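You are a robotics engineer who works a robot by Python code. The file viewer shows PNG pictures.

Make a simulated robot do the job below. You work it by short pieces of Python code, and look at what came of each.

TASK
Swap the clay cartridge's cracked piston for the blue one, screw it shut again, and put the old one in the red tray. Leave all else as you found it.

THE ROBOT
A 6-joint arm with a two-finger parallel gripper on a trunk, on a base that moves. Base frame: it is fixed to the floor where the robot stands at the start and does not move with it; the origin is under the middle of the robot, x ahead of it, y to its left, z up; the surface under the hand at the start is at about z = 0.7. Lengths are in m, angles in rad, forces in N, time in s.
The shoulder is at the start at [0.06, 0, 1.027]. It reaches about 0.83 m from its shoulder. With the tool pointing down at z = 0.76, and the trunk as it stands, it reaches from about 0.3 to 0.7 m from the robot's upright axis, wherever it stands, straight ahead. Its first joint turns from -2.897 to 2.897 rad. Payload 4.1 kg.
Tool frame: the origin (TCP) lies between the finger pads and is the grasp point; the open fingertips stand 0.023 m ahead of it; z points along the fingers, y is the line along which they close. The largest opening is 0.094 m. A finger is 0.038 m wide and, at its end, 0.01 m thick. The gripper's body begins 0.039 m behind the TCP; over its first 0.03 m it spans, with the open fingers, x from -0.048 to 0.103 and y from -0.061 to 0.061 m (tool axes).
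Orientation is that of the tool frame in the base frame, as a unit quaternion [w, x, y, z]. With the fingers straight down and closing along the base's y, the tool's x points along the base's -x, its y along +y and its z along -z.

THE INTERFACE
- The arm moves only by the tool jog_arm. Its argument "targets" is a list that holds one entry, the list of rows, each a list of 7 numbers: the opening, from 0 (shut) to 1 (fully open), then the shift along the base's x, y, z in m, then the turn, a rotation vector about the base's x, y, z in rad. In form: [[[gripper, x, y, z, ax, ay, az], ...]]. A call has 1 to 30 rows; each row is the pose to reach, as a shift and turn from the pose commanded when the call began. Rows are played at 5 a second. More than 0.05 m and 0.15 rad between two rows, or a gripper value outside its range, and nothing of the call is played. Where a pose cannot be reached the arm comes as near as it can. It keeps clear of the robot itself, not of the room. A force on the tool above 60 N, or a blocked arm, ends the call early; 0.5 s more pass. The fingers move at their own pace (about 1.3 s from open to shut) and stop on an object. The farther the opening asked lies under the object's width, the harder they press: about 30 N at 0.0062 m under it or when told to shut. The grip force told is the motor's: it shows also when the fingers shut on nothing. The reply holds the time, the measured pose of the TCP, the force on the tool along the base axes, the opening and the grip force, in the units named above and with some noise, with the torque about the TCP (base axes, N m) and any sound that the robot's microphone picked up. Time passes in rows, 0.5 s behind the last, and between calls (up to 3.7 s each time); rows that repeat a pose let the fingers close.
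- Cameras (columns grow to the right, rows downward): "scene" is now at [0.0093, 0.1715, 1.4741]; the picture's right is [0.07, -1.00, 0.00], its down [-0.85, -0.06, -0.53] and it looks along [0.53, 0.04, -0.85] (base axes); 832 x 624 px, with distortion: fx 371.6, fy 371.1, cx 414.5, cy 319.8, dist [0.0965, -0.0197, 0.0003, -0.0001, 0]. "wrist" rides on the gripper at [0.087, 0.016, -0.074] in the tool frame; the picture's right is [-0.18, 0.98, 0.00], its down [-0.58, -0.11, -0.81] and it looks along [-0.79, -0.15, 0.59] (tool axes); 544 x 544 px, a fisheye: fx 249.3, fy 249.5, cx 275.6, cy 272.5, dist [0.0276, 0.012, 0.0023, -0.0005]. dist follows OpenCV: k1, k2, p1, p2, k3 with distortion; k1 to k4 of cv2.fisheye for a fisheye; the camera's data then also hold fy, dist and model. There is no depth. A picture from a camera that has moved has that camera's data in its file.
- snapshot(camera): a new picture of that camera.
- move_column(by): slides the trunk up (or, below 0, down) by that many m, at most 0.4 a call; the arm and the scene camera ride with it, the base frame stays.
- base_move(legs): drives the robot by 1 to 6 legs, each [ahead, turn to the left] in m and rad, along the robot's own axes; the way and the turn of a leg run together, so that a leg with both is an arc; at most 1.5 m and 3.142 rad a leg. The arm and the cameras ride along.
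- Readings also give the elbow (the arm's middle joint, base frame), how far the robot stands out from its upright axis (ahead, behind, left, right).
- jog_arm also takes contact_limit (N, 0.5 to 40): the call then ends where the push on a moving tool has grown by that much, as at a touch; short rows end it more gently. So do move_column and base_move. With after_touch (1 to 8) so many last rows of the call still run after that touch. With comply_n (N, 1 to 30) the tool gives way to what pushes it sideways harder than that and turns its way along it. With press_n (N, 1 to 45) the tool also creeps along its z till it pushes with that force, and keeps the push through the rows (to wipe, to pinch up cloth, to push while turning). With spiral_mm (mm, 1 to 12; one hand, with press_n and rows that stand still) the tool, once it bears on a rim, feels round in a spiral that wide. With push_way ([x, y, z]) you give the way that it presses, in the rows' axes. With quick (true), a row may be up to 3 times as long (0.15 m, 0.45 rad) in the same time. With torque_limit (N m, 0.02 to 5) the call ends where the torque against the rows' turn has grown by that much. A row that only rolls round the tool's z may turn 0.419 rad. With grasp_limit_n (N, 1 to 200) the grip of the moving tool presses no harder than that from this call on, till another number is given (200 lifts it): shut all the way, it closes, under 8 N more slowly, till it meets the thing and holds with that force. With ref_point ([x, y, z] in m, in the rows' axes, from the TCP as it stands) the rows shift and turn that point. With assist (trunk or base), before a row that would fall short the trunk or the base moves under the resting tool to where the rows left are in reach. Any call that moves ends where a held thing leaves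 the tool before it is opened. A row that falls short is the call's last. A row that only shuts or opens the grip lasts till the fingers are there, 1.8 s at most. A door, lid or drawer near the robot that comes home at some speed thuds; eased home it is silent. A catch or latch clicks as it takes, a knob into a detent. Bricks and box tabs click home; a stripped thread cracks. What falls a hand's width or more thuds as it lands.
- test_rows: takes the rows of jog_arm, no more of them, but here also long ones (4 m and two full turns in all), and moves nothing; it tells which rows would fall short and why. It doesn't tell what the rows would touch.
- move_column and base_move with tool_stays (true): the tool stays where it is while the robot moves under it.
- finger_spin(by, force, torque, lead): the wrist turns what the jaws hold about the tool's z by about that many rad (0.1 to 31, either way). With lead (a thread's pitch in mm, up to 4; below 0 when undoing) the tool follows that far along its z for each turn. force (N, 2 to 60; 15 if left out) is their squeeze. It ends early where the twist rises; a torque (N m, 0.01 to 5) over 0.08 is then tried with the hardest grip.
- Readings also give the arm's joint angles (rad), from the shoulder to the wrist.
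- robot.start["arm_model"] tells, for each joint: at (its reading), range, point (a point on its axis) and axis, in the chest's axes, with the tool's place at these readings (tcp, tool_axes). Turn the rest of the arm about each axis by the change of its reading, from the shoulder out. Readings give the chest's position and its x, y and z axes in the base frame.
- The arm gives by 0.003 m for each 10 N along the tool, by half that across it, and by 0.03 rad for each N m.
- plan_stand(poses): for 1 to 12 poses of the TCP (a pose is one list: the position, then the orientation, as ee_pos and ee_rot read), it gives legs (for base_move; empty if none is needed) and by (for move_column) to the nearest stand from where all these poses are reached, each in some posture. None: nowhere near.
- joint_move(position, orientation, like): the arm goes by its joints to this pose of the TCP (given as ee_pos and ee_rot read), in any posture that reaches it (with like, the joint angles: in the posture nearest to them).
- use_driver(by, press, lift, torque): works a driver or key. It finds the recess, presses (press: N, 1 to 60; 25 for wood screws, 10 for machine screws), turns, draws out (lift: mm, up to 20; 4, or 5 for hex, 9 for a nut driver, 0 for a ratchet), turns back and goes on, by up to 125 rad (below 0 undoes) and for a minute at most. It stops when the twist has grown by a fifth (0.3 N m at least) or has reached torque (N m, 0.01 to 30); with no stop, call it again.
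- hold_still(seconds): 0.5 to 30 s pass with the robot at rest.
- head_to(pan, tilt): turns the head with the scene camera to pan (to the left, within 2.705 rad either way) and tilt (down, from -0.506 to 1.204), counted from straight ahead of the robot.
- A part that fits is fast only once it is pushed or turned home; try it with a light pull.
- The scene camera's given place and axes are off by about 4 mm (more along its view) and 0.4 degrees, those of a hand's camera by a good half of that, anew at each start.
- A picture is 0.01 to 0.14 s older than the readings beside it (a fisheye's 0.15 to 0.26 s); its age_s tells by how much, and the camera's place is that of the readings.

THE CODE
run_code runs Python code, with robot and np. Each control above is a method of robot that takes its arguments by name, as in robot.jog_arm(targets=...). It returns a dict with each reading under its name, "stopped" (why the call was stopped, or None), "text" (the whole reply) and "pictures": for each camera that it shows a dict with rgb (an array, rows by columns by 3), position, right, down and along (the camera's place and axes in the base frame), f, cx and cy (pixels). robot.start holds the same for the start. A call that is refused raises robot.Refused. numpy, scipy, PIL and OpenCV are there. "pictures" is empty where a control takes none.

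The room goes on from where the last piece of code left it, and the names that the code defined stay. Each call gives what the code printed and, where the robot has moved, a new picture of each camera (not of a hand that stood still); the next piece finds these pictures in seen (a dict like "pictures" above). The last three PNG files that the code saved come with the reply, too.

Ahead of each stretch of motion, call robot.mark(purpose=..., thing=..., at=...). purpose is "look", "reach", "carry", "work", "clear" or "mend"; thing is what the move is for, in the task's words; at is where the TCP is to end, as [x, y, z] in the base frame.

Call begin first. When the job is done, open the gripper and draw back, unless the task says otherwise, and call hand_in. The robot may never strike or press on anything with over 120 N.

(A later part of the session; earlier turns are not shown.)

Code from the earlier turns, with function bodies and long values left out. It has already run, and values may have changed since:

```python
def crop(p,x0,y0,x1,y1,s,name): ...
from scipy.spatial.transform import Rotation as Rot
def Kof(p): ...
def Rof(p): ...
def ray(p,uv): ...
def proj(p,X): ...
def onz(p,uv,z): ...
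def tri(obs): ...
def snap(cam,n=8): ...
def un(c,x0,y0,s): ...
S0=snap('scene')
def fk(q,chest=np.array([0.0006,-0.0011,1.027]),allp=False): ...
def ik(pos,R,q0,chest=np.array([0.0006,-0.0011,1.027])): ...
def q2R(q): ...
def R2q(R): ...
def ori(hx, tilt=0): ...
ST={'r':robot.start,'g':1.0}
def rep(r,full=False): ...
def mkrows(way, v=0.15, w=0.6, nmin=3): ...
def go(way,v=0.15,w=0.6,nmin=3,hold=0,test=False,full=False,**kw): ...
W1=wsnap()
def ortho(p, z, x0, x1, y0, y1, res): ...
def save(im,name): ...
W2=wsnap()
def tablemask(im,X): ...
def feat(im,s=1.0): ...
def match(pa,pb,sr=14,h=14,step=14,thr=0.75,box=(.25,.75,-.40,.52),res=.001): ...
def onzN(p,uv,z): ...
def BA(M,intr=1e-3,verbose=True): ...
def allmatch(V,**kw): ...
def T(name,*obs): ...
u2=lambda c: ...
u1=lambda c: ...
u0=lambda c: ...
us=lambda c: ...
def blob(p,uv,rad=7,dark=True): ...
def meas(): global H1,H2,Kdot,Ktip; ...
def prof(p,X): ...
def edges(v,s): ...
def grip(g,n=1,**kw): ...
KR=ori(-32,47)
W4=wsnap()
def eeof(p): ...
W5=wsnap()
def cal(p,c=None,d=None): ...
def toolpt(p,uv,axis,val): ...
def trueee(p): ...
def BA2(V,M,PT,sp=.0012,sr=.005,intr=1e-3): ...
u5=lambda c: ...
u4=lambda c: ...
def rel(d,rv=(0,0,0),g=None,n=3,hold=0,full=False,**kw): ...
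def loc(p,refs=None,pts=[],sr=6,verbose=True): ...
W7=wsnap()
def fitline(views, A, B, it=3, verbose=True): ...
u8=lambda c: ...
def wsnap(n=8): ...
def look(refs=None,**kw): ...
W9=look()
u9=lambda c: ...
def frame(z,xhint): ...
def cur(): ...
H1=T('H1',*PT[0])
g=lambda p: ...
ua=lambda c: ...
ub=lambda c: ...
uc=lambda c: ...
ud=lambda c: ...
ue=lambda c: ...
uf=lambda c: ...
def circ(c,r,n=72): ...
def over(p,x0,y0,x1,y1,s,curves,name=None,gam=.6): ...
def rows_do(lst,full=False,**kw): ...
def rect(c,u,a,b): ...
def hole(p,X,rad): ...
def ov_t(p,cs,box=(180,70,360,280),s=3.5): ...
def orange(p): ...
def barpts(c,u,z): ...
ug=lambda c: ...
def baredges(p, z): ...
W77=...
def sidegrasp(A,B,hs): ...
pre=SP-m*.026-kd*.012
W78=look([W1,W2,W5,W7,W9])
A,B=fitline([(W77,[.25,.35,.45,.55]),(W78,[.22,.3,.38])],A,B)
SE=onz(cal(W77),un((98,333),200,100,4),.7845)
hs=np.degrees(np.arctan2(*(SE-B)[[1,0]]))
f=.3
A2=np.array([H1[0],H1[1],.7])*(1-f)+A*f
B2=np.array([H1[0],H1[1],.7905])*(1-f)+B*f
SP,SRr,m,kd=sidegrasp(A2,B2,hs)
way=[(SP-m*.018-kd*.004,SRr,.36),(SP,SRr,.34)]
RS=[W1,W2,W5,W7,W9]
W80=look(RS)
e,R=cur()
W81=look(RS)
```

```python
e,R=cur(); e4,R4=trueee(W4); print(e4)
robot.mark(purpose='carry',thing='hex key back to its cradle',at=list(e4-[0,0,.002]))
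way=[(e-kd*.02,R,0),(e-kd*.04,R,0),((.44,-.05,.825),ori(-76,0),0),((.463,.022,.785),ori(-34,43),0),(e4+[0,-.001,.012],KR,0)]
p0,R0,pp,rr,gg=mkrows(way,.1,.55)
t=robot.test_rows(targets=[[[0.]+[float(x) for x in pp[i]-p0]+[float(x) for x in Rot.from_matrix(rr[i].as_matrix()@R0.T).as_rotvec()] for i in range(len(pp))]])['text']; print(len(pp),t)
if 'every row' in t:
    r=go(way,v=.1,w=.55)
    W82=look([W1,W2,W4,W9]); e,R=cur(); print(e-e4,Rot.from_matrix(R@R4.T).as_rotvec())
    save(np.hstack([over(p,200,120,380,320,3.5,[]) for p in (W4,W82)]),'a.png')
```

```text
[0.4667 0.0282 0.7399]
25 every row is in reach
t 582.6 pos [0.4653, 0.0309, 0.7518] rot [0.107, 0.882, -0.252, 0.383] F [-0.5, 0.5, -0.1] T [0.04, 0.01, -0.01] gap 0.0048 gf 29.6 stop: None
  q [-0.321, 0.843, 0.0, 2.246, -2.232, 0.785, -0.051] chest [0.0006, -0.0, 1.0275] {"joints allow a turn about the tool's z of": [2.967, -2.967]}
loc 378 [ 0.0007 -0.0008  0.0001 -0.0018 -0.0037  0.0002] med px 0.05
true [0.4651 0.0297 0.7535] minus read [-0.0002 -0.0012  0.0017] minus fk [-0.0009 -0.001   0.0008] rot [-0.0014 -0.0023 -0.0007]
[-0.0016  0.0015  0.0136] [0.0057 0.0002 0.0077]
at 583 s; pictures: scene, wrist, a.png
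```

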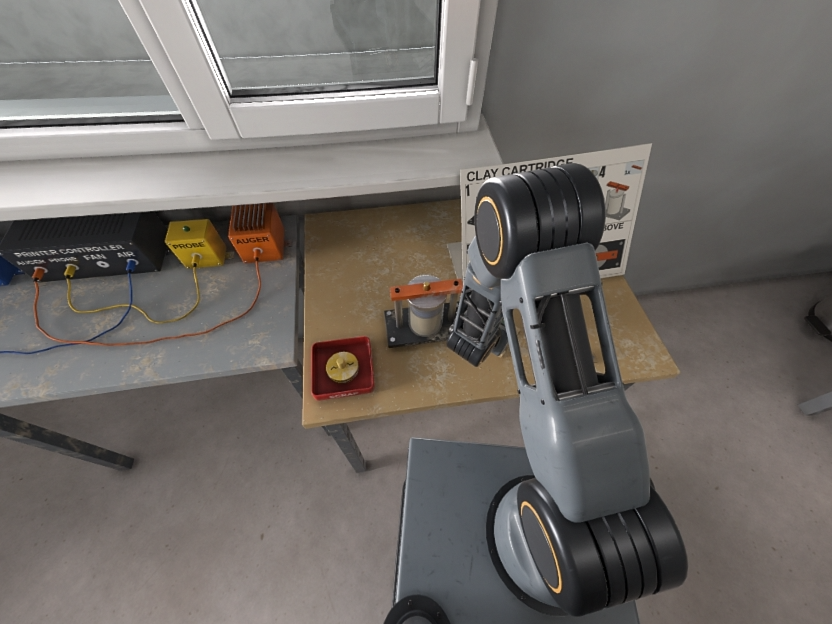

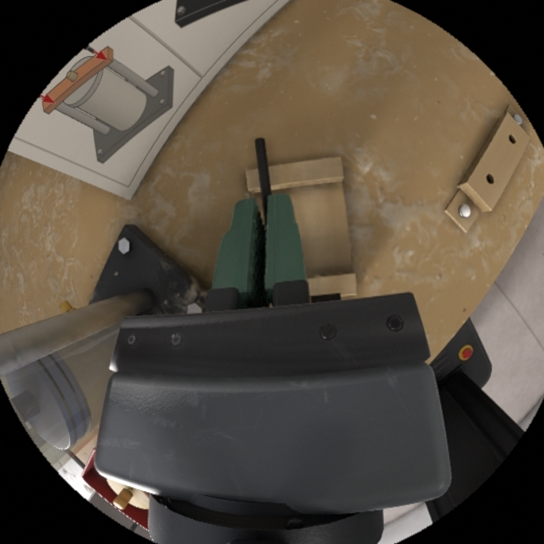

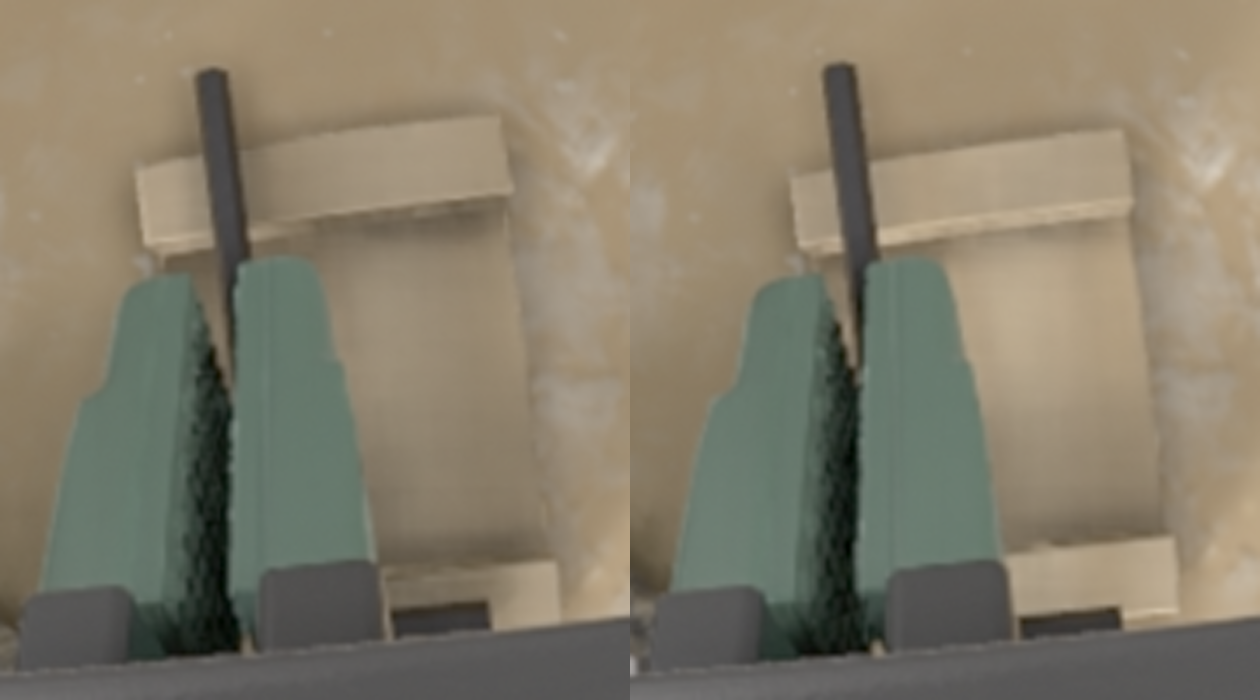

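```python
r=rows_do([[0,.0016,-.0016,-.003]]+[[0,.0018,-.0018,z] for z in np.linspace(-.006,-.019,7)],contact_limit=3)
W83=look([W1,W2,W4,W9]); e,R=cur(); print(e-e4)
if r['stopped'] and e[2]<.7425:
    END=np.array([.40,-.14,.95])
    robot.mark(purpose='clear',thing='hex key',at=list(END))
    grip(.25)
    W84=wsnap(4); ST['true']=(e,R); ST['truefor']=ST['r']
    way=[(e+[-.003,-.001,.035],KR,.35),((.44,-.03,.83),ori(-58,24),.7),(END,ori(-110,0),1.0)]
    go(way,test=True)
    r=go(way,v=.13)
    W85=wsnap(); S85=snap('scene',16)
    save(np.vstack([over(p,295,250,615,410,3.6,[],gam=.85) for p in (S0,S85)]),'a.png')
    save(np.clip(np.abs(S85['rgb']*S0['rgb'][:300,:400].mean()/S85['rgb'][:300,:400].mean()-S0['rgb'])*3,0,255),'b.png')
```

```text
t 584.8 pos [0.4675, 0.028, 0.7353] rot [0.106, 0.883, -0.252, 0.383] F [0.6, -0.6, 1.6] T [0.03, 0.01, 0.01] gap 0.0048 gf 29.7 stop: stopped in row 8: the force on the tool changed by as much as was asked; the commanded pose now lies on the row's line, as far along as the tool got
  q [-0.312, 0.901, 0.0, 2.213, -2.26, 0.799, -0.024] chest [0.0006, 0.0001, 1.0274] {"joints allow a turn about the tool's z of": [2.967, -2.967], 'stopped in row 8': "the force on the tool changed by as much as was asked; the commanded pose now lies on the row's line, as far along as the tool got"}
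loc 333 [-0.0007 -0.0001 -0.0004 -0.0013 -0.002  -0.0014] med px 0.05
true [0.4677 0.0272 0.7371] minus read [ 0.0002 -0.0008  0.0018] minus fk [-0.0005 -0.0015  0.0011] rot [-0.0028 -0.0026 -0.002 ]
[ 0.001  -0.001  -0.0029]
t 585.8 pos [0.4675, 0.0281, 0.7352] rot [0.107, 0.883, -0.252, 0.382] F [-0.1, 0.1, 1.0] T [0.01, 0.0, -0.01] gap 0.0238 gf 0.1 stop: None
  q [-0.312, 0.901, 0.0, 2.213, -2.258, 0.799, -0.024] chest [0.0007, 0.0001, 1.0274] {'mean force': [0.03, -0.12, 0.47], "joints allow a turn about the tool's z of": [2.967, -2.967]}
17 every row is in reach
t 589.6 pos [0.4003, -0.1382, 0.9488] rot [0.0, -0.574, 0.819, 0.002] F [-0.6, -0.5, 0.5] T [0.05, 0.01, 0.01] gap 0.0936 gf 0.0 stop: None
  q [0.387, 0.192, 0.0, 2.119, 0.003, 0.834, -1.613] chest [0.0006, -0.0, 1.0274] {"joints allow a turn about the tool's z of": [4.538, -1.396]}
at 590 s; pictures: scene, wrist, a.png, b.png
```

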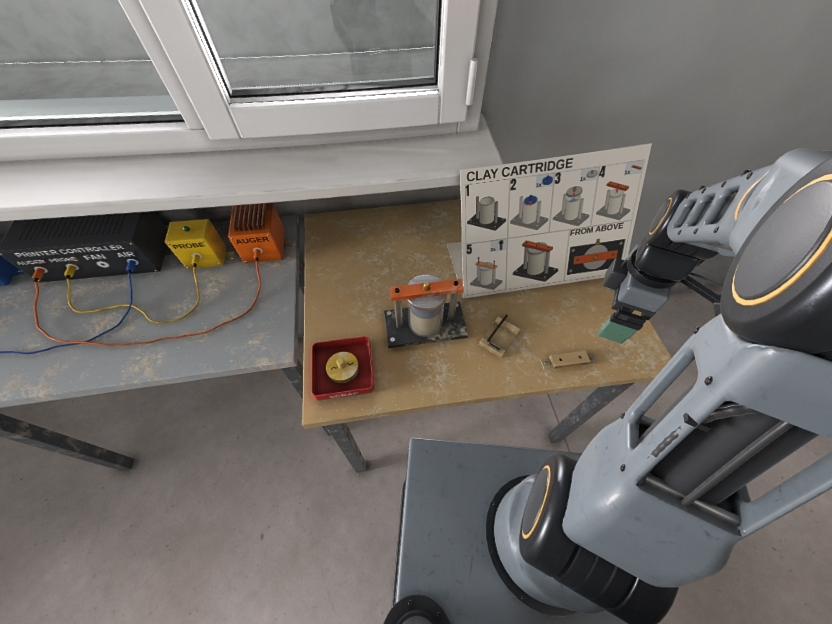

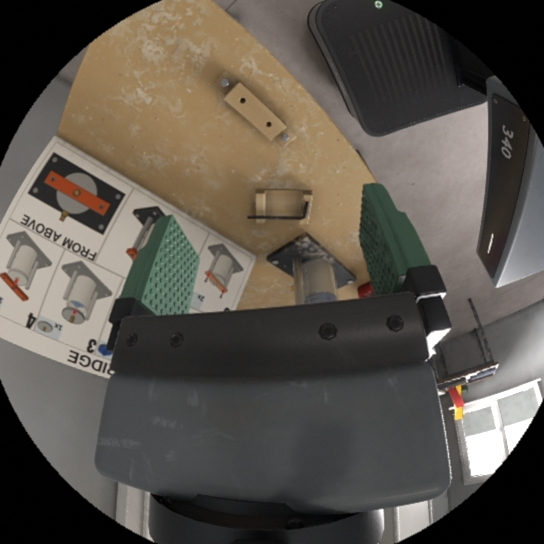

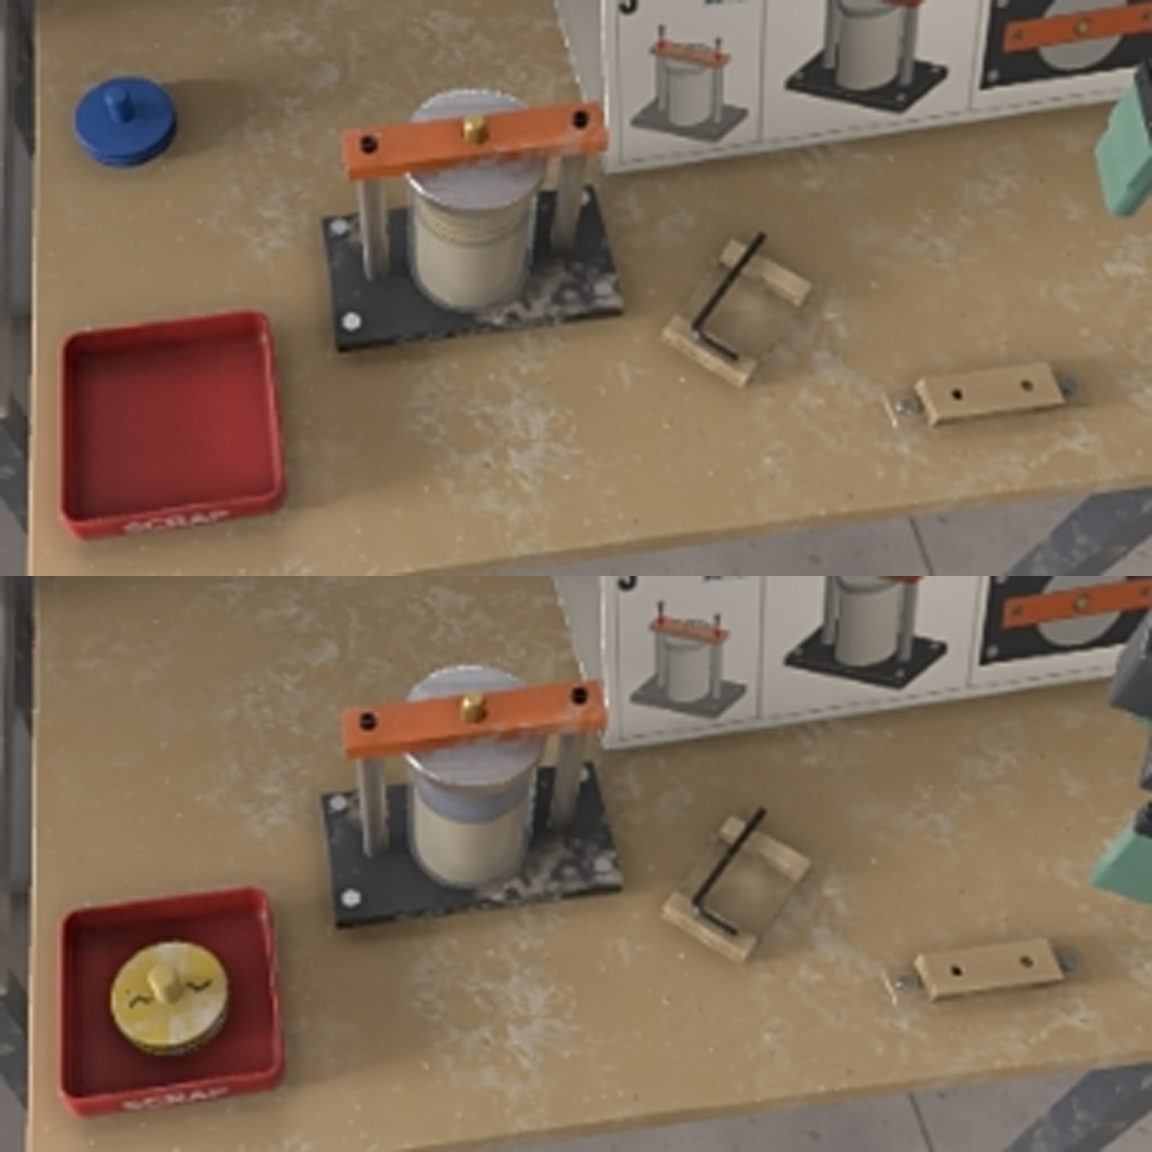

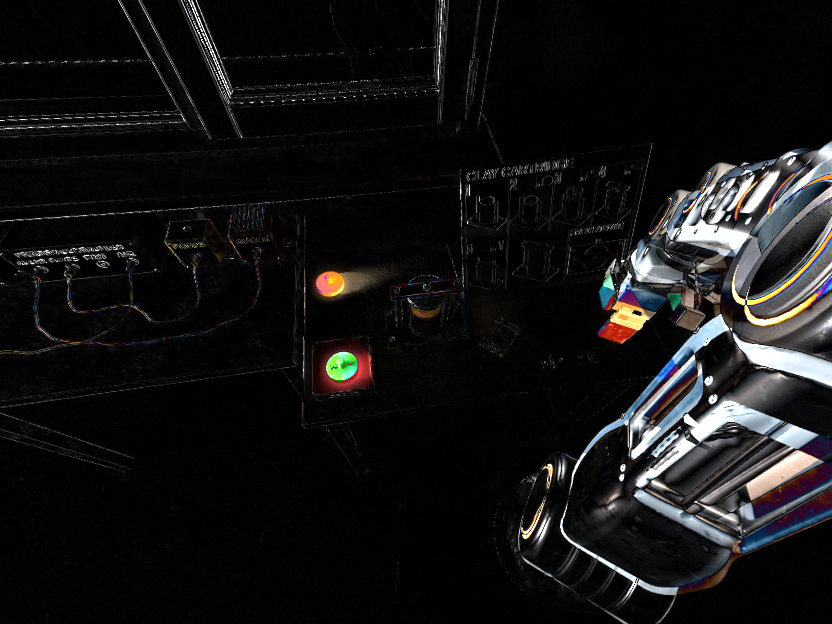

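Request:
hand_in()

```text
Handed in.
```

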